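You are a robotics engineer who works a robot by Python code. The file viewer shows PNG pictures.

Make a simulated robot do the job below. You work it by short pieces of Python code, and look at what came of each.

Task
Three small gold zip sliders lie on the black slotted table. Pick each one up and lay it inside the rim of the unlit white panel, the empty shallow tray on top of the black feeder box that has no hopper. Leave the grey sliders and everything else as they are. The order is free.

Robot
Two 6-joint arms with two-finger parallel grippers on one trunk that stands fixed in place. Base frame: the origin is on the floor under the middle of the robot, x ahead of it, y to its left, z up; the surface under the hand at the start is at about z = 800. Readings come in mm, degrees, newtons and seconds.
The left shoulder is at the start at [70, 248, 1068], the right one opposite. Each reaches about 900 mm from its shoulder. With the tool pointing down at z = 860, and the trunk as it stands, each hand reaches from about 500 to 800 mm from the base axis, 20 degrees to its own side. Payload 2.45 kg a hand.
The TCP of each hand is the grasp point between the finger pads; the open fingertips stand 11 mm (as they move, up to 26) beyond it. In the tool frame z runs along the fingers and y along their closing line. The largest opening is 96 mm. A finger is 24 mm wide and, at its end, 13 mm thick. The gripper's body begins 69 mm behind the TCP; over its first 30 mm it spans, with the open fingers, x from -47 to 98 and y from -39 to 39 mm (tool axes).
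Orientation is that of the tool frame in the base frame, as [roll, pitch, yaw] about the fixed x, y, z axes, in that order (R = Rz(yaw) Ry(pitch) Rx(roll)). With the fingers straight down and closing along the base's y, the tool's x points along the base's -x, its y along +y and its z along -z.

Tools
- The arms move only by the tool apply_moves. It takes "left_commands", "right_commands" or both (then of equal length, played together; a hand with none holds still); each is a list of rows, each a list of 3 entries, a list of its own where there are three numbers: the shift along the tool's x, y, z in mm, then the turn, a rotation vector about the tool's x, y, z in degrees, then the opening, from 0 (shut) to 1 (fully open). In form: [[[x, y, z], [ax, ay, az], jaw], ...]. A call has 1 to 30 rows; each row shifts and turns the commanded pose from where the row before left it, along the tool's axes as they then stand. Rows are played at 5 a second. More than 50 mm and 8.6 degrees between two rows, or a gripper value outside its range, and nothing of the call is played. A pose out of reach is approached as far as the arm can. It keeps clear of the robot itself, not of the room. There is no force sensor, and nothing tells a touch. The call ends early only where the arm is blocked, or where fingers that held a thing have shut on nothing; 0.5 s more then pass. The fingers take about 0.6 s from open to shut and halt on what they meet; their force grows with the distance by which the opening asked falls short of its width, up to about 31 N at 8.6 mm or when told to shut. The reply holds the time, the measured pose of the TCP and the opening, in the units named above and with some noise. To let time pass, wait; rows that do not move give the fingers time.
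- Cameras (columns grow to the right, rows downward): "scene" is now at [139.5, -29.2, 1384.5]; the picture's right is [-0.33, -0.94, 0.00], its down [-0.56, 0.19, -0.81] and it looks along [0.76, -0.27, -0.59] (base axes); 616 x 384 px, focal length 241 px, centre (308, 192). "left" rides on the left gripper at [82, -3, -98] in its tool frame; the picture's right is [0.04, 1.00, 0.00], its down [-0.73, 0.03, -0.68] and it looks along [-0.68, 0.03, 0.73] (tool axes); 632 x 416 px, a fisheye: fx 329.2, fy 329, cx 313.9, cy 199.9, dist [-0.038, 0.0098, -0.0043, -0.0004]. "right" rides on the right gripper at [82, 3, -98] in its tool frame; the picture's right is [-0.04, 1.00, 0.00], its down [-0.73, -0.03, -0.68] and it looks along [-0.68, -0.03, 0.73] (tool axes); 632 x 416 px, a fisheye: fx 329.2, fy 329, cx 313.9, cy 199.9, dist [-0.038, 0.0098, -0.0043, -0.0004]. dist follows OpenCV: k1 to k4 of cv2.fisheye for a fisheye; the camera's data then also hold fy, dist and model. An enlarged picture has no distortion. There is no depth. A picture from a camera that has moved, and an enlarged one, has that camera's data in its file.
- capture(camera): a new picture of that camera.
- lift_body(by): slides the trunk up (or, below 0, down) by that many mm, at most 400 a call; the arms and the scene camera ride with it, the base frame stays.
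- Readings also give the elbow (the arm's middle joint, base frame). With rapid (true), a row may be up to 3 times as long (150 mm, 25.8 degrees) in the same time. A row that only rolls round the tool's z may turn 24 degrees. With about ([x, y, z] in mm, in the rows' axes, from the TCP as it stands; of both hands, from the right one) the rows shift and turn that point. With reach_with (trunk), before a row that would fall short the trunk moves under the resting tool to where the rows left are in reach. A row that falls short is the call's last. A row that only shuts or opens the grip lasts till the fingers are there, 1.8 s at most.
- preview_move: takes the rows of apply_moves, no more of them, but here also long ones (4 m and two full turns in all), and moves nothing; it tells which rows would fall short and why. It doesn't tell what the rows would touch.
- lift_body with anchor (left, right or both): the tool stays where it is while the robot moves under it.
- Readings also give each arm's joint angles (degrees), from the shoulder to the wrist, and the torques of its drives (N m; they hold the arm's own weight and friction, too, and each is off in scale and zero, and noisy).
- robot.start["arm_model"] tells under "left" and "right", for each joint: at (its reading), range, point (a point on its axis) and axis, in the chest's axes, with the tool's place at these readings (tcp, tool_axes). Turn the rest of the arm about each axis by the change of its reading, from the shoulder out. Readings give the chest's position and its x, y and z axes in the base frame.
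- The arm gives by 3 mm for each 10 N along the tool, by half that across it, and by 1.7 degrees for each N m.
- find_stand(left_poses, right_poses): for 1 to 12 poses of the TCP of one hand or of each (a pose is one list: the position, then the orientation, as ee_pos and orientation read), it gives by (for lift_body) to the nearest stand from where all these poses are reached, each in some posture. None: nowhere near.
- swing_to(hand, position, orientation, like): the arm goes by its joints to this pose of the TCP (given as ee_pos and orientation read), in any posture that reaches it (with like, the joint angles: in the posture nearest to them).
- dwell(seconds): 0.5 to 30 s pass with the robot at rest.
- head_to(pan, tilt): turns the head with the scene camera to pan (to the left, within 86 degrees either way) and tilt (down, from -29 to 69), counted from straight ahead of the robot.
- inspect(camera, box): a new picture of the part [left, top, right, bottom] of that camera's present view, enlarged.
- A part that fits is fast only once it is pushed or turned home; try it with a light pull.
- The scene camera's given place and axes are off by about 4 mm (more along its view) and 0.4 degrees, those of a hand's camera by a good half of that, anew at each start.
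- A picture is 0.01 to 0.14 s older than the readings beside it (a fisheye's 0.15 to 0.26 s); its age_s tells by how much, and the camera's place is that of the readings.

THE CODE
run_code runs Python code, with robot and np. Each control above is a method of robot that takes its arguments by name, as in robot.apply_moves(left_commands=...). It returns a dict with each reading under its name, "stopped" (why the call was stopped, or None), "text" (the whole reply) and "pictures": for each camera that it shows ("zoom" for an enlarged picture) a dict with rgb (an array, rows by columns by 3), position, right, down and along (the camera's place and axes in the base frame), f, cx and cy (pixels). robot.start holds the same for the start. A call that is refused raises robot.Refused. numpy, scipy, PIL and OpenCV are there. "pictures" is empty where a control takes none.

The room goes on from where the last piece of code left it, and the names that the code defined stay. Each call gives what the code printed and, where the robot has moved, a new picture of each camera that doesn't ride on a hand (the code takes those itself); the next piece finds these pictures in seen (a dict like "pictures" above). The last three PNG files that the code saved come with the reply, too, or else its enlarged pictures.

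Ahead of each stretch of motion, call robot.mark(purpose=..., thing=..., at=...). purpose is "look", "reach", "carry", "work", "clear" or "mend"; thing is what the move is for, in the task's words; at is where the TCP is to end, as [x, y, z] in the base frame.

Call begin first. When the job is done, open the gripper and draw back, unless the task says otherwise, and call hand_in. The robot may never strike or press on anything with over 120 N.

Request:
begin()

```text
The code runs in /workdir/runs/start0.
time_s: 0.0
left_ee_pos: [680.6, 247.9, 1190.4]
left_orientation: [-180.0, 0.0, -180.0]
left_grip_width: 96.1
left_joint angles: [123.9, 0.0, 0.0, 11.6, 0.0, -112.1, 0.0]
left_joint torques: [23.65, -0.09, 1.79, -7.12, -0.06, -0.03, 0.08]
left_elbow: [400.0, 248.5, 1251.3]
right_ee_pos: [564.8, -248.8, 1188.2]
right_orientation: [-179.9, 0.0, -179.9]
right_grip_width: 95.9
right_joint angles: [157.0, 0.0, 0.0, 73.4, 0.0, -83.5, 0.0]
right_joint torques: [16.25, -1.92, 0.2, -7.7, -0.07, 0.1, -0.07]
right_elbow: [245.2, -246.0, 1401.0]
trunk travel left (down, up): [-552.0, 288.0]
chest position: [3.8, -0.9, 1069.3]
chest axes: [[1.0, 0.0, -0.0043], [0.0, 1.0, 0.0], [0.0043, 0.0, 1.0]]
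head pan, tilt: [-19.3, 36.1]
at 0 s; pictures: scene
```

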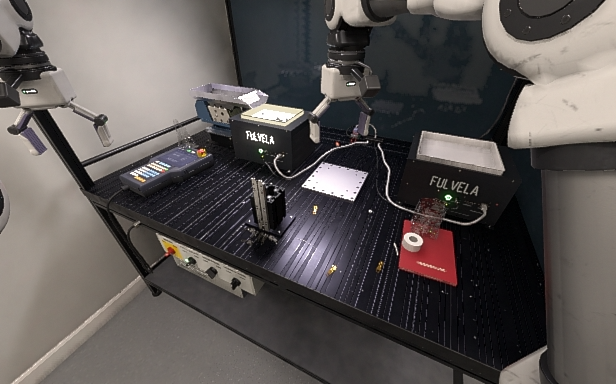

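```python
import numpy as np
from PIL import Image
print(robot.start.keys())
print(robot.start['arm_model'])
p=robot.start['pictures']['scene']
print({k:v for k,v in p.items() if k!='rgb'})
r=robot.inspect(camera='scene',box=[290,180,430,290])
print(r['text'])
z1=r['pictures']['zoom']
print({k:v for k,v in z1.items() if k!='rgb'}, z1['rgb'].shape)
r=robot.inspect(camera='scene',box=[380,110,540,240]);z2=r['pictures']['zoom']
r=robot.inspect(camera='scene',box=[170,70,330,200]);z3=r['pictures']['zoom']
```

```text
dict_keys(['stopped', 'text', 'time_s', 'left_ee_pos', 'left_orientation', 'left_grip_width', 'left_joint angles', 'left_joint torques', 'left_elbow', 'right_ee_pos', 'right_orientation', 'right_grip_width', 'right_joint angles', 'right_joint torques', 'right_elbow', 'trunk travel left (down, up)', 'chest position', 'chest axes', 'head pan, tilt', 'pictures', 'arm_model'])
{'left': {'at': [123.87, 0.01, 0.0, 11.62, 0.0, -112.08, 0.0], 'range': [[-66.0, 170.0], [-23.0, 147.0], [0.0, 0.0], [2.0, 144.0], [-164.0, 164.0], [-115.0, 115.0], [-172.0, 172.0]], 'point': [[65.4, 175.9, 0.5], [65.4, 248.2, 0.5], [158.7, 248.2, 63.8], [393.9, 248.3, 185.6], [474.1, 248.3, 252.4], [669.6, 248.3, 333.4], [670.0, 248.3, 278.4]], 'axis': [[0.0, -1.0, 0.0], [-0.5608, 0.0, 0.8279], [0.0, 0.0, 0.0], [-0.0001, 1.0, -0.0001], [-0.9239, -0.0001, -0.3827], [0.0001, -1.0, 0.0], [-0.0073, 0.0, 1.0]], 'slides': [False, False, False, False, False, False, False], 'tcp': [671.1, 248.3, 126.8], 'tool_axes': [[-1.0, -0.0001, -0.0073], [-0.0001, 1.0, 0.0], [0.0073, 0.0, -1.0]]}, 'right': {'at': [157.05, 0.01, 0.0, 73.4, -0.01, -83.45, 0.0], 'range': [[-66.0, 170.0], [-23.0, 147.0], [0.0, 0.0], [2.0, 144.0], [-164.0, 164.0], [-115.0, 115.0], [-172.0, 172.0]], 'point': [[65.4, -175.9, 0.5], [65.4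, -248.2, 0.5], [108.9, -248.2, 104.5], [239.0, -248.3, 335.2], [341.4, -248.3, 355.5], [551.8, -248.3, 332.9], [552.2, -248.3, 277.9]], 'axis': [[0.0, -1.0, 0.0], [0.9225, 0.0, -0.386], [0.0, 0.0, 0.0], [0.0, 1.0, 0.0001], [0.9943, 0.0, -0.1064], [0.0, -1.0, 0.0], [0.0076, 0.0, -1.0]], 'slides': [False, False, False, False, False, False, False], 'tcp': [553.4, -248.3, 126.3], 'tool_axes': [[-1.0, 0.0, -0.0076], [0.0, 1.0, 0.0], [0.0076, 0.0, -1.0]]}}
{'position': array([ 139.5,  -29.2, 1384.5]), 'right': array([-0.3303, -0.9439,  0.0014]), 'down': array([-0.5591,  0.1944, -0.806 ]), 'along': array([ 0.7605, -0.267 , -0.5919]), 'f': 241.4, 'cx': 308.0, 'cy': 192.0, 'age_s': 0.116}
3.49 times; it has an f, cx and cy of its own
{'position': array([ 139.5,  -29.2, 1384.5]), 'right': array([-0.3303, -0.9439,  0.0014]), 'down': array([-0.5591,  0.1944, -0.806 ]), 'along': array([ 0.7605, -0.267 , -0.5919]), 'f': 842.7, 'cx': 126.5, 'cy': 41.9, 'age_s': 0.116} (384, 616, 3)
at 0 s; pictures: 002_zoom.png, 003_zoom.png, 004_zoom.png
```

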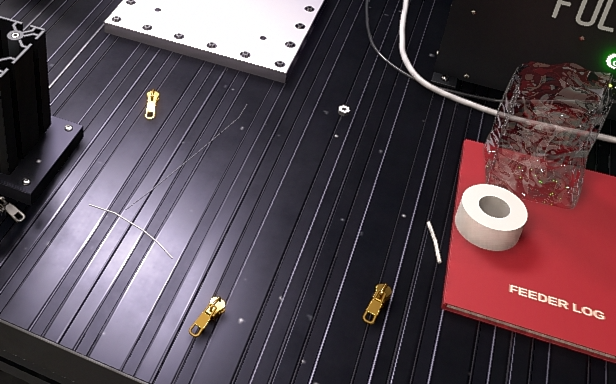

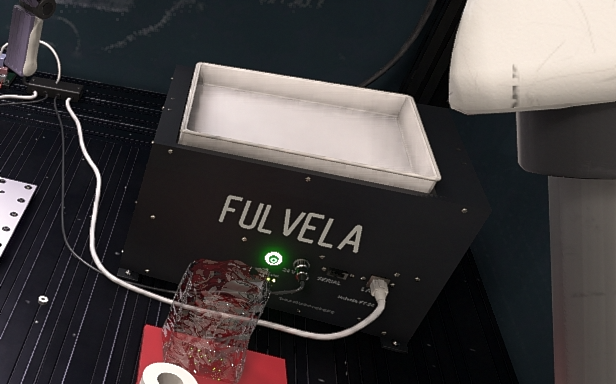

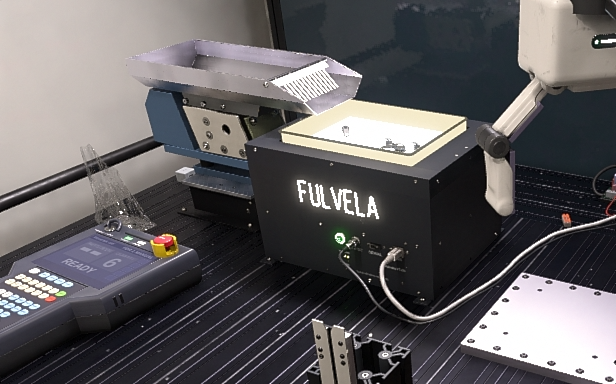

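```python
def ray(p,u,v):
    d=p['along']+p['right']*(u-p['cx'])/p['f']+p['down']*(v-p['cy'])/p.get('fy',p['f'])
    return d/np.linalg.norm(d)
def onz(p,u,v,z):
    d=ray(p,u,v); return p['position']+d*(z-p['position'][2])/d[2]
for uv in [(152,103),(210,314),(378,302)]:
    print(onz(z1,*uv,803))
def save(p,name,s=1):
    im=Image.fromarray(p['rgb'])
    if s!=1: im=im.resize((int(im.width*s),int(im.height*s)),Image.LANCZOS)
    im.save(name)
r=robot.capture(camera='right');h0=r['pictures']['right'];print({k:v for k,v in h0.items() if k!='rgb'})
save(h0,'h0.png',2)
r=robot.capture(camera='left');l0=r['pictures']['left']
save(l0,'l0.png',2)
r=robot.capture(camera='scene');s0=r['pictures']['scene']
save(s0,'s0.png',2)
```

```text
[ 774.35814124 -280.89010687  803.        ]
[ 512.99528124 -232.42037189  803.        ]
[ 478.16039855 -367.40652014  803.        ]
{'position': array([ 482.4, -246.4, 1286.7]), 'right': array([4.070e-02, 9.992e-01, 1.000e-04]), 'down': array([ 0.7347, -0.03  ,  0.6778]), 'along': array([ 0.6772, -0.0275, -0.7353]), 'f': 329.2, 'cx': 313.9, 'cy': 199.9, 'fy': 329.0, 'dist': array([-0.038 ,  0.0098, -0.0043, -0.0004]), 'model': 'fisheye', 'age_s': 0.226}
at 0 s; pictures: h0.png, l0.png, s0.png
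```

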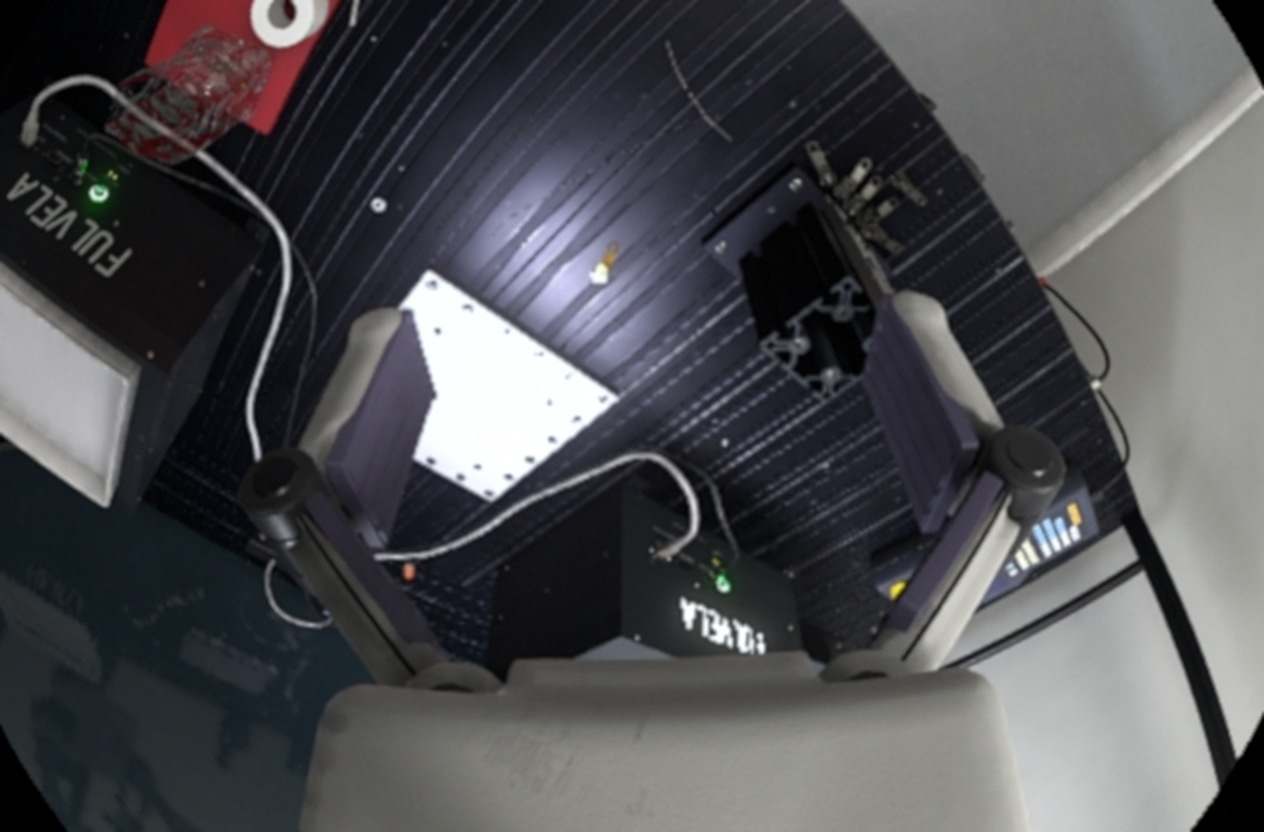

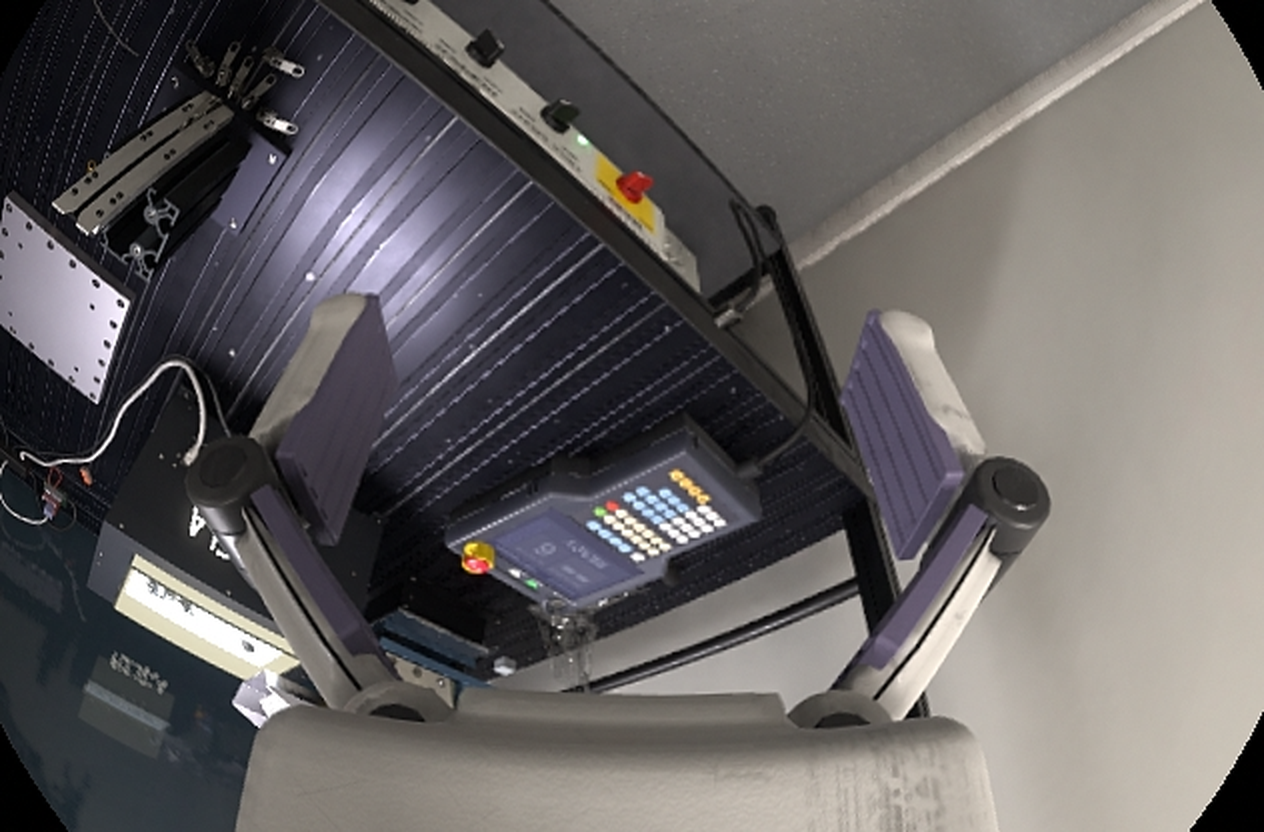

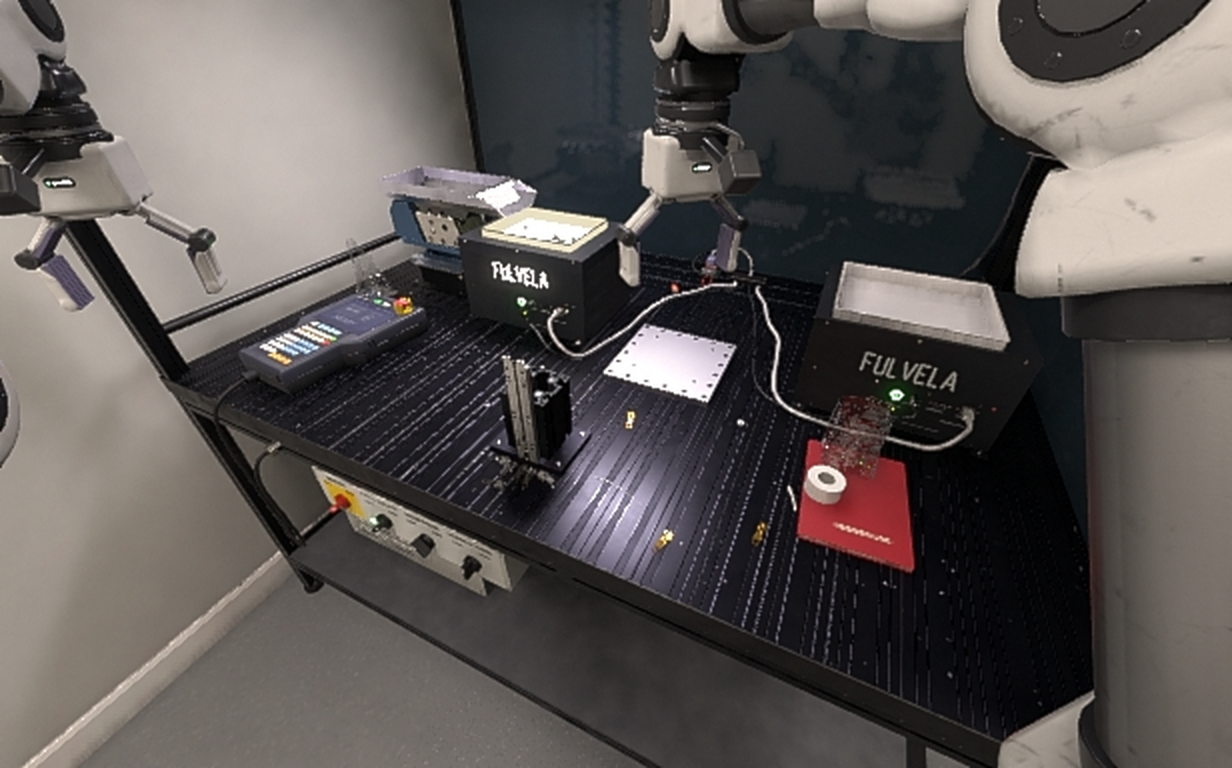

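```python
def zoom(cam,cx,cy,w,name=None,s=2):
    H={'scene':384/616,'left':416/632,'right':416/632}[cam]
    r=robot.inspect(camera=cam,box=[int(round(cx-w/2)),int(round(cy-w*H/2)),int(round(cx+w/2)),int(round(cy+w*H/2))])
    p=r['pictures']['zoom']
    if name: save(p,name,s)
    return p
def info(p): return {k:v for k,v in p.items() if k!='rgb'}
a1=zoom('scene',335,205,102,'a1.png')
a2=zoom('right',250,135,160,'a2.png')
a3=zoom('scene',358,262,102,'a3.png')
print(info(a1),info(a2),info(a3),a2['rgb'].shape,sep='\n')
```

```text
{'position': array([ 139.5,  -29.2, 1384.5]), 'right': array([-0.3303, -0.9439,  0.0014]), 'down': array([-0.5591,  0.1944, -0.806 ]), 'along': array([ 0.7605, -0.267 , -0.5919]), 'f': 1448.3, 'cx': 146.0, 'cy': 114.0, 'age_s': 0.116}
{'position': array([ 482.4, -246.4, 1286.7]), 'right': array([4.070e-02, 9.992e-01, 1.000e-04]), 'down': array([ 0.7347, -0.03  ,  0.6778]), 'along': array([ 0.6772, -0.0275, -0.7353]), 'f': 1151.0, 'cx': 572.7, 'cy': 571.4, 'age_s': 0.226}
{'position': array([ 139.5,  -29.2, 1384.5]), 'right': array([-0.3303, -0.9439,  0.0014]), 'down': array([-0.5591,  0.1944, -0.806 ]), 'along': array([ 0.7605, -0.267 , -0.5919]), 'f': 1448.3, 'cx': 8.0, 'cy': -228.0, 'age_s': 0.116}
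(632, 632, 3)
at 0 s; pictures: a1.png, a2.png, a3.png
```

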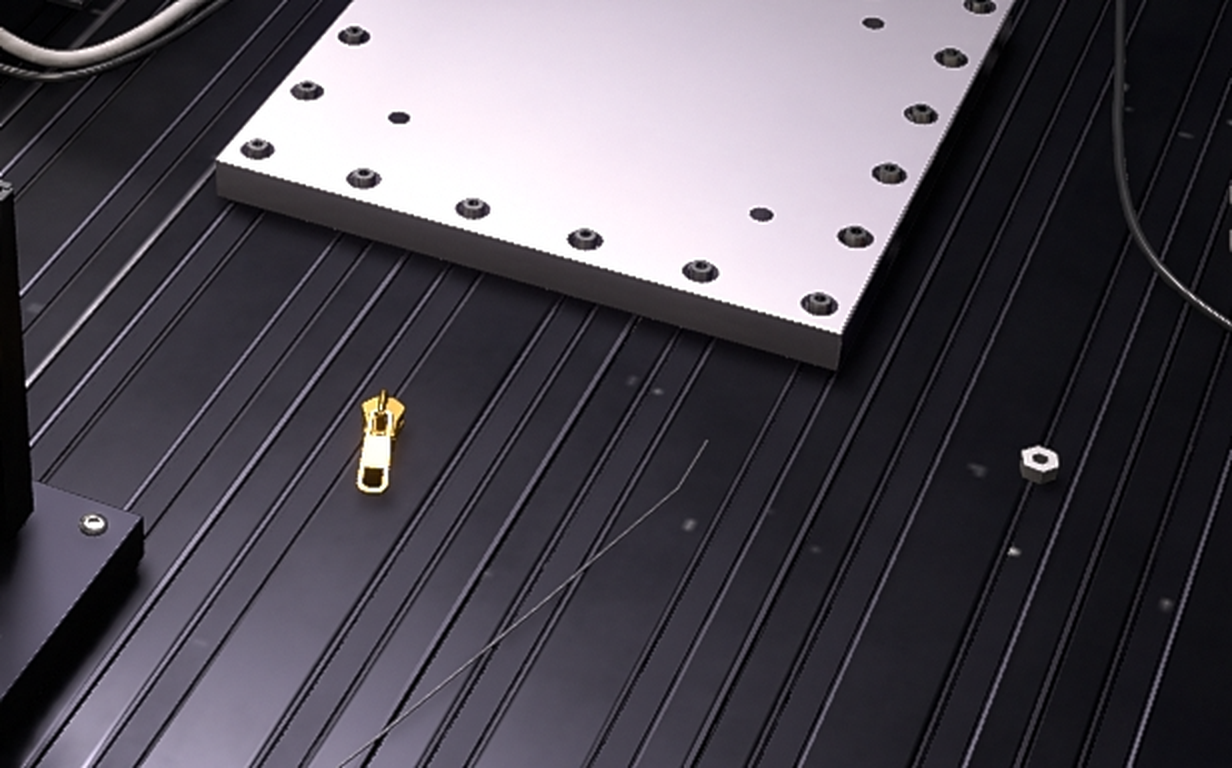

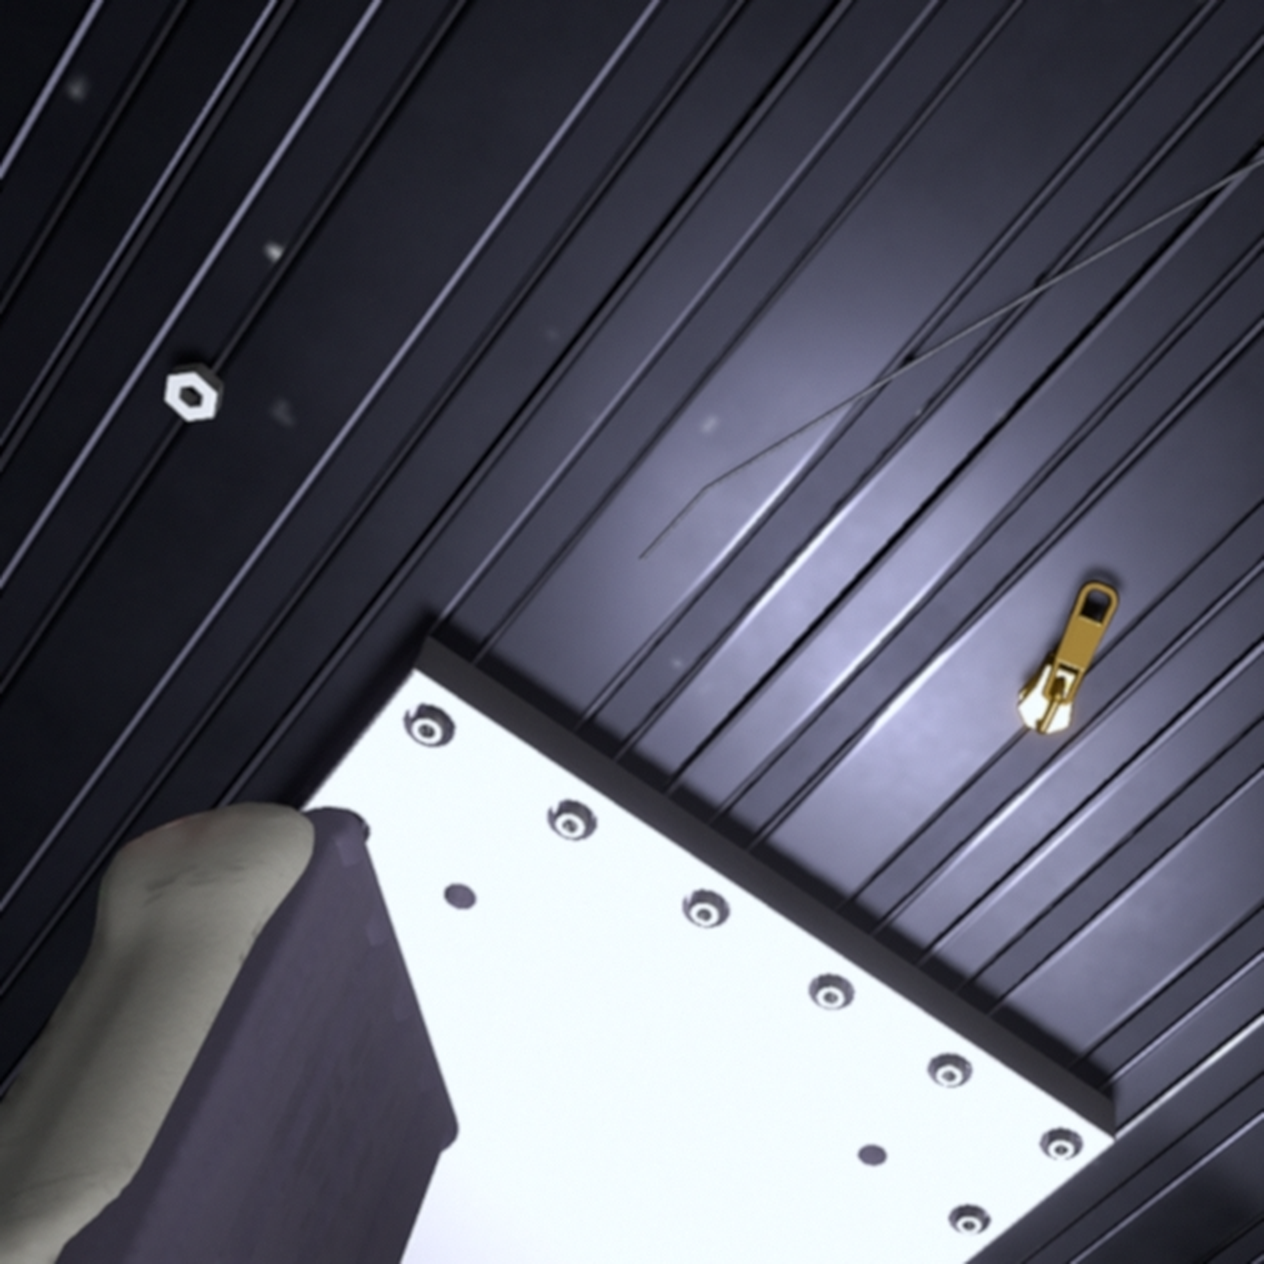

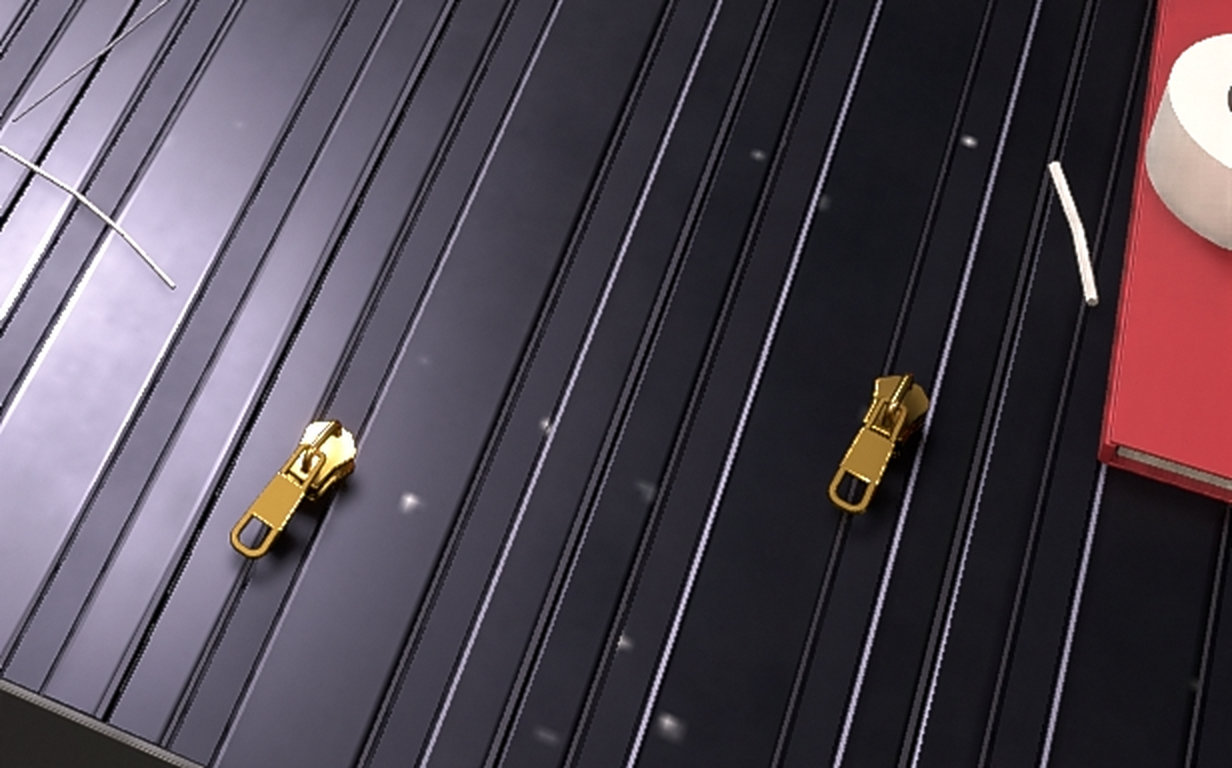

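```python
def tri(*obs):
    A=np.zeros((3,3));b=np.zeros(3);L=[]
    for p,u,v in obs:
        d=ray(p,u,v);M=np.eye(3)-np.outer(d,d);A+=M;b+=M@p['position'];L.append((M,p['position']))
    x=np.linalg.solve(A,b)
    return x.round(1),[round(float(np.linalg.norm(M@(x-o))),1) for M,o in L]
for n,s,h in [('nut',(1040,459),(191,396)),('spot',(1013,551),(274,251)),('spot2',(689,524),(709,423)),('scratch',(707,440),(640,558)),('platebottom',(836,370),(428,634)),('platetop',(840,336),(416,669)),('platetop2',(216,160),(1115,1138)),('hole',(761,214),(459,896)),('hole2',(398,118),(872,1155)),('tabend',(371,491),(1101,585)),('nose',(384,392),(1040,732))]:
    print(n,tri((a1,s[0]/2,s[1]/2),(a2,h[0]/2,h[1]/2)))
b1=zoom('scene',460,160,110,'b1.png')
b2=zoom('right',62,185,120,'b2.png')
b3=zoom('scene',425,228,102,'b3.png')
print(info(b2))
```

```text
nut (array([ 693.1, -463.1,  809. ]), [0.7, 0.7])
spot (array([ 664.6, -437.7,  803.9]), [0.7, 0.7])
spot2 (array([ 705.7, -352.4,  804.9]), [0.6, 0.6])
scratch (array([ 736.9, -373.4,  806.6]), [0.5, 0.5])
platebottom (array([ 754.8, -427.3,  806. ]), [0.5, 0.5])
platetop (array([ 756.9, -428. ,  818. ]), [0.7, 0.7])
platetop2 (array([ 909.7, -272.1,  820.4]), [0.0, 0.0])
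hole (array([ 820.2, -432.4,  820.9]), [0.3, 0.3])
hole2 (array([ 913.4, -339.8,  820.2]), [0.1, 0.1])
tabend (array([ 747.7, -267.7,  807.5]), [0.3, 0.3])
nose (array([ 781.7, -284.2,  815.1]), [0.6, 0.6])
{'position': array([ 482.4, -246.4, 1286.7]), 'right': array([4.070e-02, 9.992e-01, 1.000e-04]), 'down': array([ 0.7347, -0.03  ,  0.6778]), 'along': array([ 0.6772, -0.0275, -0.7353]), 'f': 749.2, 'cx': 1133.9, 'cy': 370.7, 'age_s': 0.226}
at 0 s; pictures: b1.png, b2.png, b3.png
```

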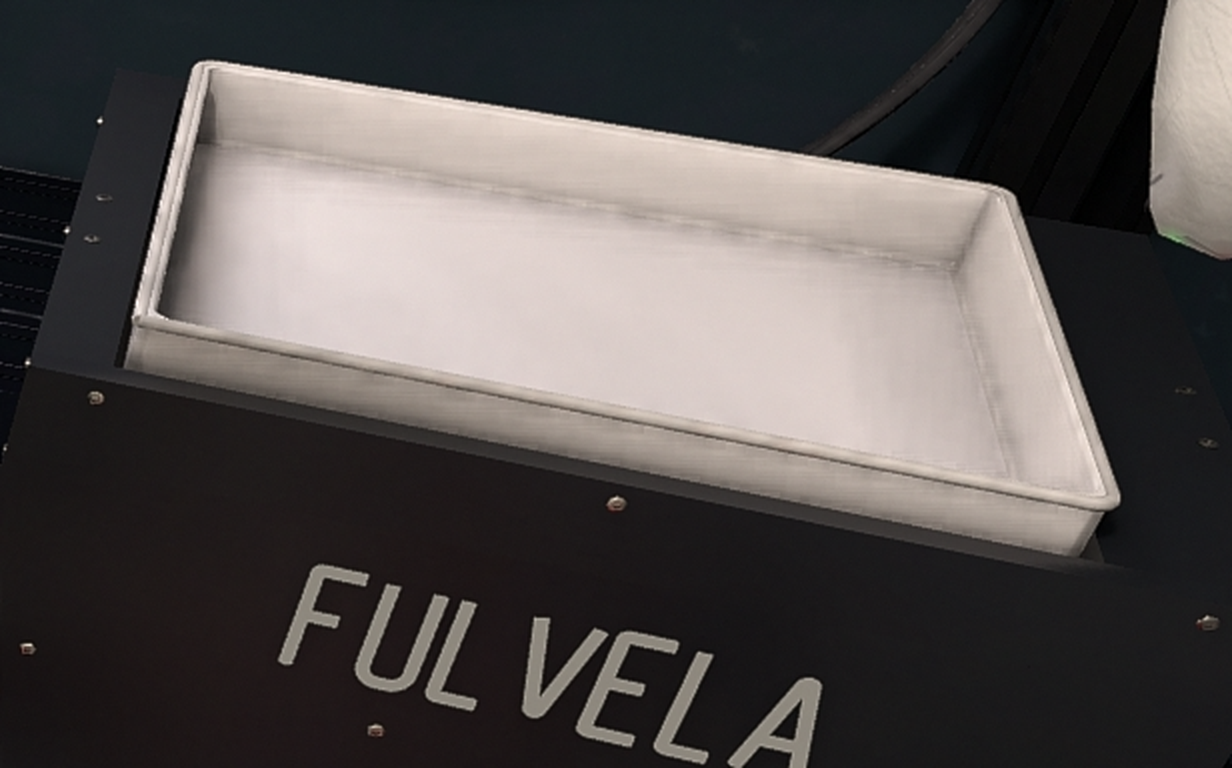

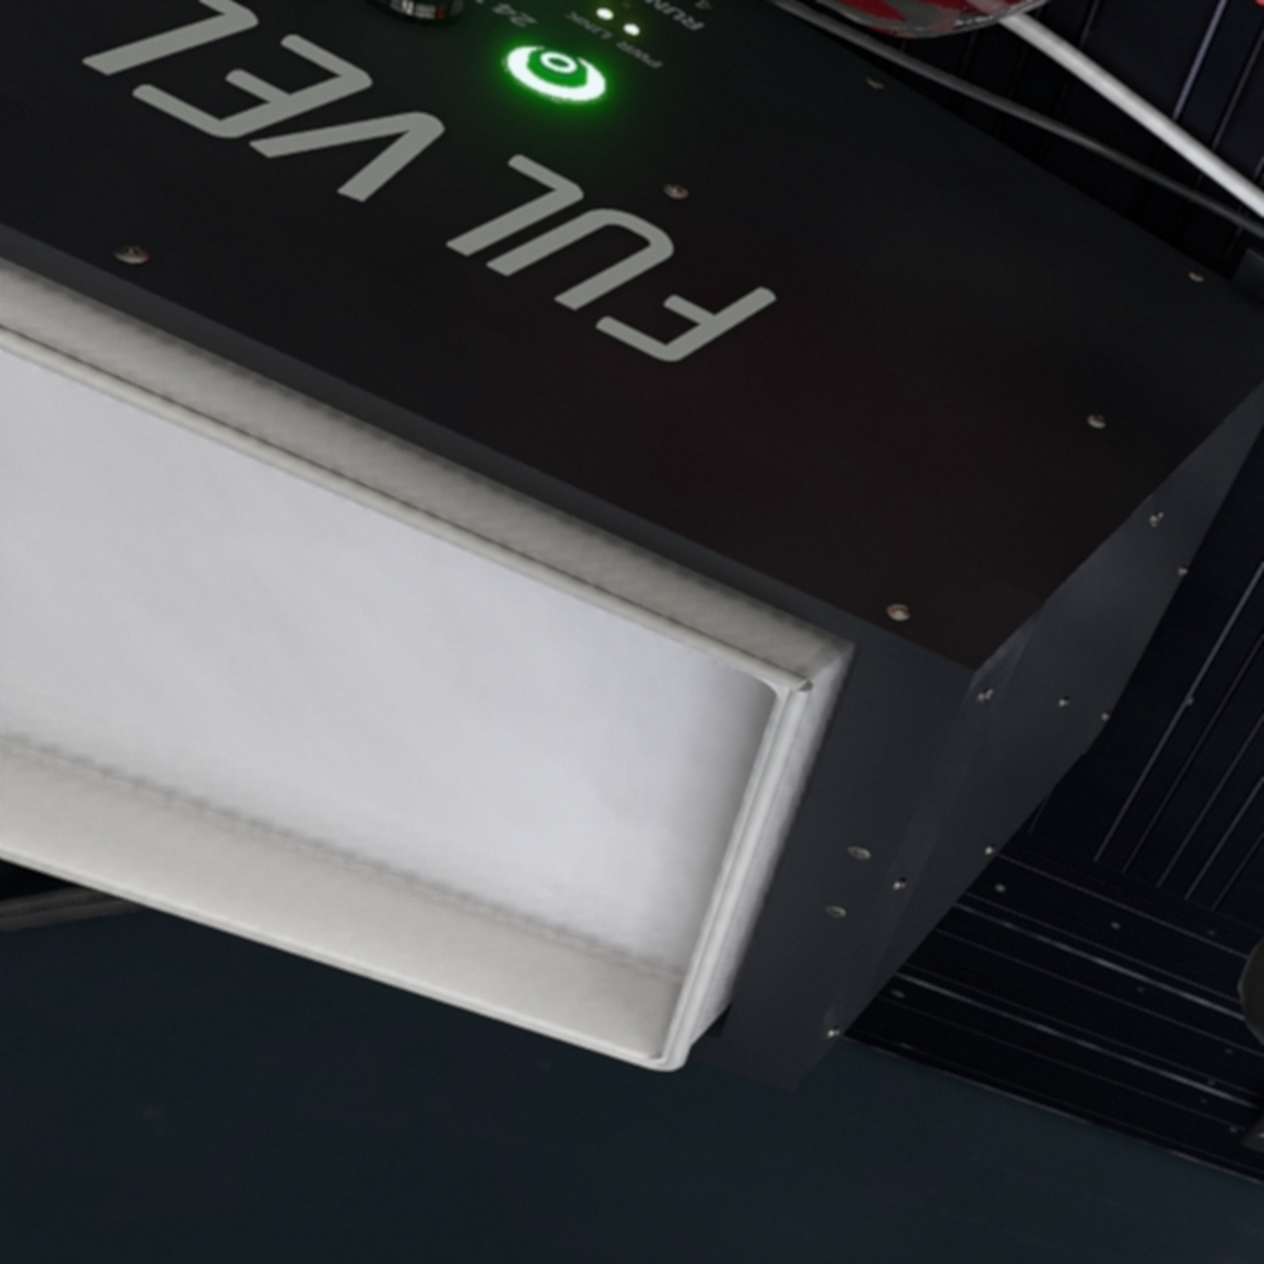

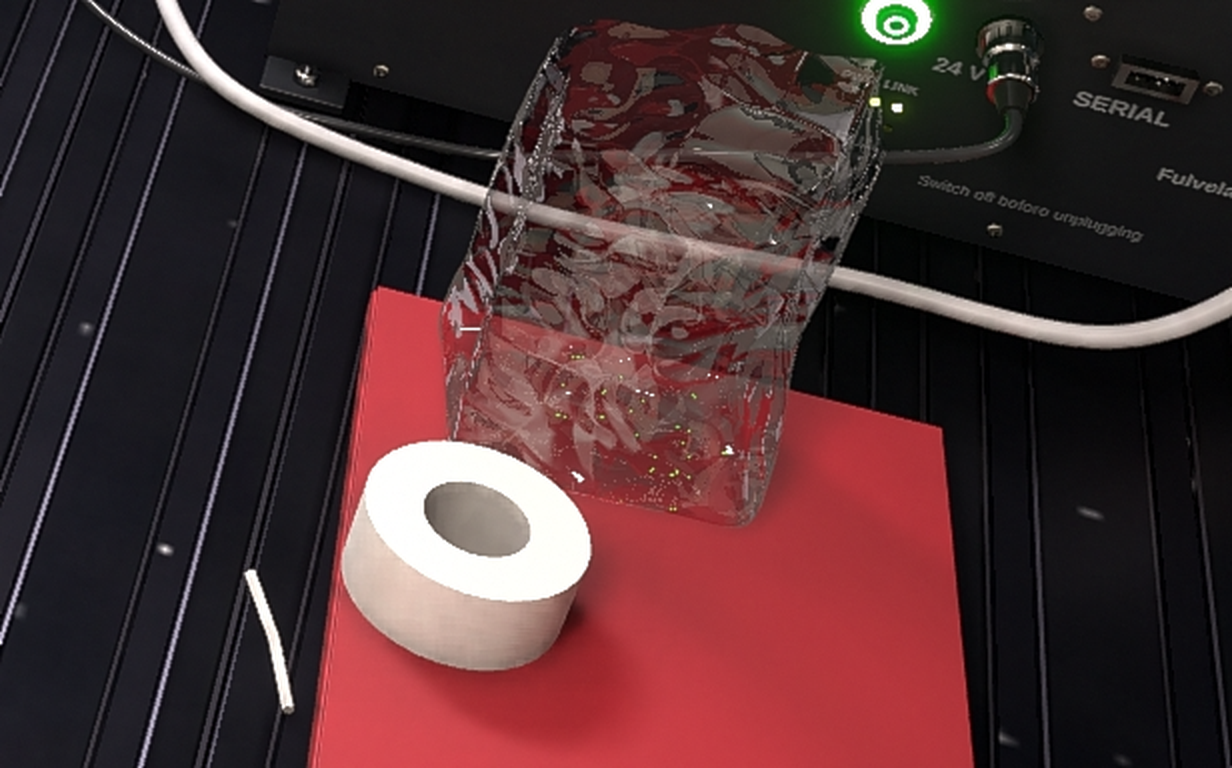

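```python
for n,s,h in [('nearleft',(140,319),(800,686)),('farleft',(202,64),(670,1065)),('screw',(96,398),(898,612)),('screwmid',(616,503),(131,255)),('topscrew',(91,239),(858,852)),('F',(285,663),(769,291)),('floorfarleft',(199,143),(683,975))]:
    print(n,tri((b1,s[0]/2,s[1]/2),(b2,h[0]/2,h[1]/2)))
```

```text
nearleft (array([ 708.7, -620. , 1005. ]), [0.8, 0.8])
farleft (array([ 859.6, -770.3, 1007. ]), [0.9, 0.9])
screw (array([ 702.5, -605.5,  983.9]), [0.8, 0.8])
screwmid (array([ 603.3, -705.4,  983.6]), [0.8, 0.8])
topscrew (array([ 781.1, -664.7,  991.5]), [0.4, 0.4])
F (array([ 649.5, -657.1,  909.1]), [1.0, 1.0])
floorfarleft (array([ 828.3, -748.6,  994.8]), [1.3, 1.3])
at 0 s; pictures: none, as the robot has not moved
```

```python
zr=1005
C=[onz(b1,u/2,v/2,zr) for u,v in [(140,319),(202,64),(1004,190),(1114,503)]]
for c in C: print(c.round(1))
print([np.linalg.norm(C[i]-C[(i+1)%4]).round(1) for i in range(4)], np.mean(C,0))
for z in (985,980,975,970,965): print(z,onz(b1,955/2,267/2,z).round(1),onz(b1,214/2,143/2,z).round(1))
print('inner rim', onz(b1,996/2,196/2,zr),onz(b1,210/2,70/2,zr))
# sliders
for n,p,nose,end in [('A',a1,(384,392),(371,491)),('B',a3,(337,423),(243,556)),('C',a3,(908,375),(843,513))]:
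    N=onz(p,nose[0]/2,nose[1]/2,814);E=onz(p,end[0]/2,end[1]/2,807);d=N-E
    print(n,N.round(1),E.round(1),np.degrees(np.arctan2(d[1],d[0])),np.linalg.norm(d))
# bag
for z in (815,): print('bag base',onz(b3,750/2,525/2,z),onz(b3,460/2,450/2,z))
for z in (880,900,920,940): print('bag top',z,onz(b3,880/2,65/2,z),onz(b3,580/2,25/2,z))
print('tape',onz(b3,478/2,520/2,840))
print('book',onz(b3,378/2,288/2,815),onz(a3,1110/2,443/2,815))
from scipy.spatial.transform import Rotation as Ro
def Rdown(yaw,tilt=0):
    # yaw: heading of hand's -x; tilt>0: fingers point outward along heading
    return Ro.from_euler('z',yaw,degrees=True)*Ro.from_euler('y',-tilt,degrees=True)*Ro.from_matrix(np.diag([-1,1,-1.]))
def pose(p,R): return [float(x) for x in p]+[float(x) for x in R.as_euler('xyz',degrees=True)]
for P in [[pose([770,-280,825],Rdown(-26))],[pose([520,-240,825],Rdown(-43))],[pose([480,-375,825],Rdown(-43))],[pose([670,-730,1000],Rdown(-45))],[pose([670,-730,1060],Rdown(-45))],[pose([670,-730,1000],Rdown(-45,15))],[pose([770,-280,825],Rdown(-26)),pose([520,-240,825],Rdown(-43)),pose([480,-375,825],Rdown(-43)),pose([670,-730,1000],Rdown(-45)),pose([670,-730,1060],Rdown(-45))]]:
    print(robot.find_stand(right_poses=P)['text'])
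```

```text
[ 709.3 -621.3 1005. ]
[ 864.8 -776.1 1005. ]
[ 691.1 -952.3 1005. ]
[ 534.9 -798.2 1005. ]
[np.float64(219.4), np.float64(247.4), np.float64(219.4), np.float64(248.3)] [ 700.0111232  -786.98467163 1005.        ]
985 [ 681.6 -931.1  985. ] [ 842.2 -769.2  985. ]
980 [ 688.4 -942.4  980. ] [ 851.  -778.4  980. ]
975 [ 695.2 -953.7  975. ] [ 859.8 -787.7  975. ]
970 [ 701.9 -964.9  970. ] [ 868.5 -796.9  970. ]
965 [ 708.7 -976.2  965. ] [ 877.3 -806.2  965. ]
inner rim [ 688.52526738 -945.57163235 1005.        ] [ 859.28986592 -775.00441457 1005.        ]
A [ 782.4 -285.1  814. ] [ 748.  -268.1  807. ] -26.366518808245797 39.00508900333827
B [ 517.6 -242.4  814. ] [ 496.1 -209.7  807. ] -56.692320556132074 39.745647642884556
C [ 485.1 -377.2  814. ] [ 460.8 -345.4  807. ] -52.7138565644725 40.66201820462753
bag base [ 499.53279868 -582.86243311  815.        ] [ 546.85660087 -528.77780431  815.        ]
bag top 880 [ 583.98992041 -679.91271969  880.        ] [ 626.56435097 -613.16933215  880.        ]
bag top 900 [ 566.36891266 -654.11637798  900.        ] [ 607.25555609 -590.01891264  900.        ]
bag top 920 [ 548.74790491 -628.32003627  920.        ] [ 587.9467612  -566.86849313  920.        ]
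bag top 940 [ 531.12689717 -602.52369456  940.        ] [ 568.63796632 -543.71807362  940.        ]
tape [ 507.54569989 -495.28548571  840.        ]
book [ 607.42545225 -548.45308591  815.        ] [ 452.31081908 -410.31829874  815.        ]
by: None
by: 0.0
by: 0.0
by: None
by: None
by: None
by: None
at 0 s; pictures: scene
```

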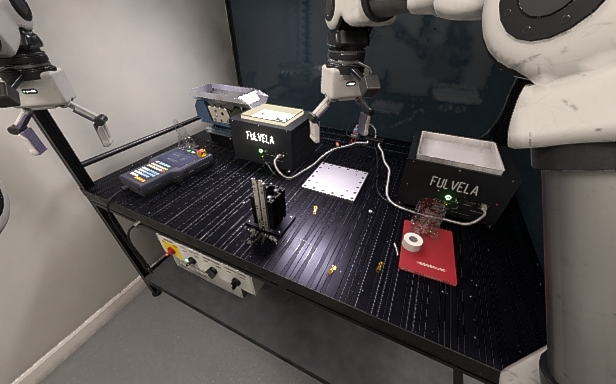

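```python
from scipy.optimize import least_squares
M=robot.start['arm_model']['right']
q0=np.array(M['at']);PT=np.array(M['point']);AX=np.array(M['axis']);RG=np.array(M['range'])
chest=np.array(robot.start['chest position']);CA=np.array(robot.start['chest axes']).T
J=[0,1,3,4,5,6]
def fk(q,dz=0,full=False):
    R=np.eye(3);t=np.zeros(3);pts=[]
    for i in range(7):
        pts.append(chest+[0,0,dz]+CA@(R@PT[i]+t))
        if i==2: continue
        a=AX[i]/np.linalg.norm(AX[i]);Ri=Ro.from_rotvec(a*np.radians(q[i]-q0[i])).as_matrix()
        t=t+R@(PT[i]-Ri@PT[i]);R=R@Ri
    p=chest+[0,0,dz]+CA@(R@np.array(M['tcp'])+t);Rt=CA@R@np.array(M['tool_axes']).T
    return (p,Rt,pts) if full else (p,Rt)
print(fk(q0,full=True))
def ik(p,R,dz=0,qs=None):
    qs=q0 if qs is None else qs
    def f(x):
        q=np.zeros(7);q[J]=x;pp,RR=fk(q,dz)
        return np.r_[pp-p,300*(Ro.from_matrix(RR)*R.inv()).as_rotvec()]
    s=least_squares(f,np.clip(qs[J],RG[J,0]+.01,RG[J,1]-.01),bounds=(RG[J,0],RG[J,1]))
    q=np.zeros(7);q[J]=s.x
    return q,np.linalg.norm(s.fun)
np.set_printoptions(suppress=True,precision=1,linewidth=160)
for n,p,yaw,tl in [('A',[775,-281,825],-26,[0,5,10,15,20]),('B',[515,-238,825],-57,[0,10]),('C',[482,-372,825],-53,[0,10]),('T',[665,-745,1005],-45,[15,20,25,30,35]),('T2',[700,-787,1005],-45,[30,35,40,45])]:
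  for t in tl:
    for dz in (0,-50,-100,50,100):
        q,e=ik(np.array(p),Rdown(yaw,t),dz)
        if e<1: print(n,t,dz,q,round(e,1))
```

```text
(array([ 557.74309, -249.2    , 1193.22038]), array([[-1.00003268,  0.        ,  0.0033    ],
       [ 0.        ,  1.        ,  0.        ],
       [-0.0033    ,  0.        , -1.00003268]]), [array([  69.20215, -176.8    , 1069.51878]), array([  69.20215, -249.1    , 1069.51878]), array([ 113.14935, -249.1    , 1173.33173]), array([ 244.24136, -249.2    , 1403.4723 ]), array([ 346.72865, -249.2    , 1423.33198]), array([ 557.03147, -249.2    , 1399.82726]), array([ 557.19497, -249.2    , 1344.82554])])
A 5 -50 [ 95.7   2.    0.   10.4  -2.3 -80.7  24.3] 0.2
A 10 0 [102.1   1.4   0.   34.3  -5.2 -58.7  26.9] 0.0
A 10 -50 [106.7   1.4   0.   35.3  -5.1 -62.4  26.6] 0.0
A 10 -100 [110.1   1.4   0.   33.3  -5.  -67.8  26.2] 0.0
A 10 50 [ 95.9   1.4   0.   30.   -5.1 -56.9  27.1] 0.0
A 10 100 [ 86.4   1.4   0.   18.1  -4.7 -59.3  26.8] 0.0
A 15 0 [106.3   0.8   0.   44.8  -8.8 -48.3  30.3] 0.0
A 15 -50 [111.1   0.8   0.   45.6  -8.4 -52.1  29.6] 0.0
A 15 -100 [114.8   0.8   0.   44.3  -8.  -57.1  28.8] 0.0
A 15 50 [100.6   0.8   0.   41.6  -9.1 -45.7  30.8] 0.0
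A 15 100 [ 93.6   0.7   0.   35.5  -9.1 -44.9  30.9] 0.0
A 20 0 [109.2   0.1   0.   52.5 -13.7 -39.4  35.2] 0.0
A 20 -50 [114.1   0.1   0.   53.4 -12.7 -43.2  33.8] 0.0
A 20 -100 [118.1   0.1   0.   52.5 -11.7 -48.1  32.4] 0.0
A 20 50 [103.6   0.1   0.   49.7 -14.5 -36.6  36.3] 0.0
A 20 100 [ 97.    0.1   0.   44.6 -15.1 -35.2  36.9] 0.0
B 0 0 [133.4  -2.1   0.  110.1   3.7 -23.3  55.1] 0.0
B 0 -50 [140.   -2.2   0.  110.4   3.4 -29.6  55.5] 0.0
B 0 -100 [146.   -2.1   0.  109.5   3.  -36.5  55.8] 0.0
B 0 50 [126.5  -2.1   0.  108.5   4.  -18.   54.8] 0.0
B 0 100 [119.4  -2.    0.  105.8   4.2 -13.6  54.7] 0.0
B 10 0 [134.5  -8.5   0.  113.9 -10.7 -16.1  73.5] 0.0
B 10 -50 [141.4  -8.6   0.  114.3  -5.7 -22.3  67.9] 0.0
B 10 -100 [147.7  -8.5   0.  113.4  -3.4 -29.3  64.7] 0.0
B 10 50 [127.3  -8.3   0.  112.2 -21.  -11.1  84.3] 0.0
B 10 100 [119.9  -7.9   0.  109.4 -40.6  -7.8 104.1] 0.0
C 0 0 [137.3  25.9   0.  113.4 -43.7 -27.7  74.9] 0.0
C 0 -50 [144.4  26.1   0.  113.7 -39.5 -34.2  71.4] 0.0
C 0 -100 [150.8  25.6   0.  112.8 -35.2 -41.   67.8] 0.0
C 0 50 [129.7  25.2   0.  111.8 -47.3 -21.7  78.3] 0.0
C 0 100 [121.9  23.9   0.  109.1 -49.9 -16.2  81.2] 0.0
C 10 0 [137.9  22.1   0.  119.3 -71.4 -23.4 104.9] 0.0
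C 10 -50 [145.3  22.3   0.  119.7 -60.1 -28.4  93.7] 0.0
C 10 -100 [152.2  21.9   0.  118.8 -50.6 -34.2  84.4] 0.0
C 10 50 [130.   21.3   0.  117.6 -84.7 -19.3 118.3] 0.0
C 10 100 [122.   20.1   0.  114.7 -99.5 -16.4 133.7] 0.0
T 25 100 [102.6  39.5   0.   17.3 -11.6 -57.7   8.5] 0.0
T 30 0 [118.5  39.4   0.   27.8 -24.1 -55.8  12.9] 0.0
T 30 50 [116.9  40.5   0.   34.  -25.2 -48.5  15.2] 0.0
T 30 100 [112.9  41.    0.   36.3 -23.8 -42.8  15.9] 0.0
T 35 0 [125.5  40.8   0.   41.1 -34.8 -44.8  20.8] 0.0
T 35 -50 [126.5  39.3   0.   34.2 -31.8 -52.1  16.9] 0.0
T 35 -100 [122.   37.2   0.   18.  -24.9 -63.5  10.5] 0.0
T 35 50 [122.4  41.7   0.   44.7 -35.9 -38.7  23.4] 0.0
T 35 100 [117.6  42.1   0.   45.9 -34.9 -33.3  24.6] 0.0
T2 45 0 [109.4  39.6   0.   18.1 -20.2 -42.6  11.3] 0.0
T2 45 50 [108.3  40.4   0.   25.2 -22.3 -34.9  14.4] 0.0
T2 45 100 [103.2  40.5   0.   25.8 -19.7 -30.2  14.8] 0.0
at 0 s; pictures: none, as the robot has not moved
```

```python
c1=zoom('right',215,50,140,'c1.png')
c2=zoom('right',345,60,140)
c3=zoom('scene',340,125,102,'c3.png')
fL=zoom('right',195,200,150);fR=zoom('right',455,200,150)
im=np.hstack([fL['rgb'],fR['rgb']]);Image.fromarray(im).save('f.png')
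st0=robot.start
```

```text
at 0 s; pictures: c1.png, c3.png, f.png
```

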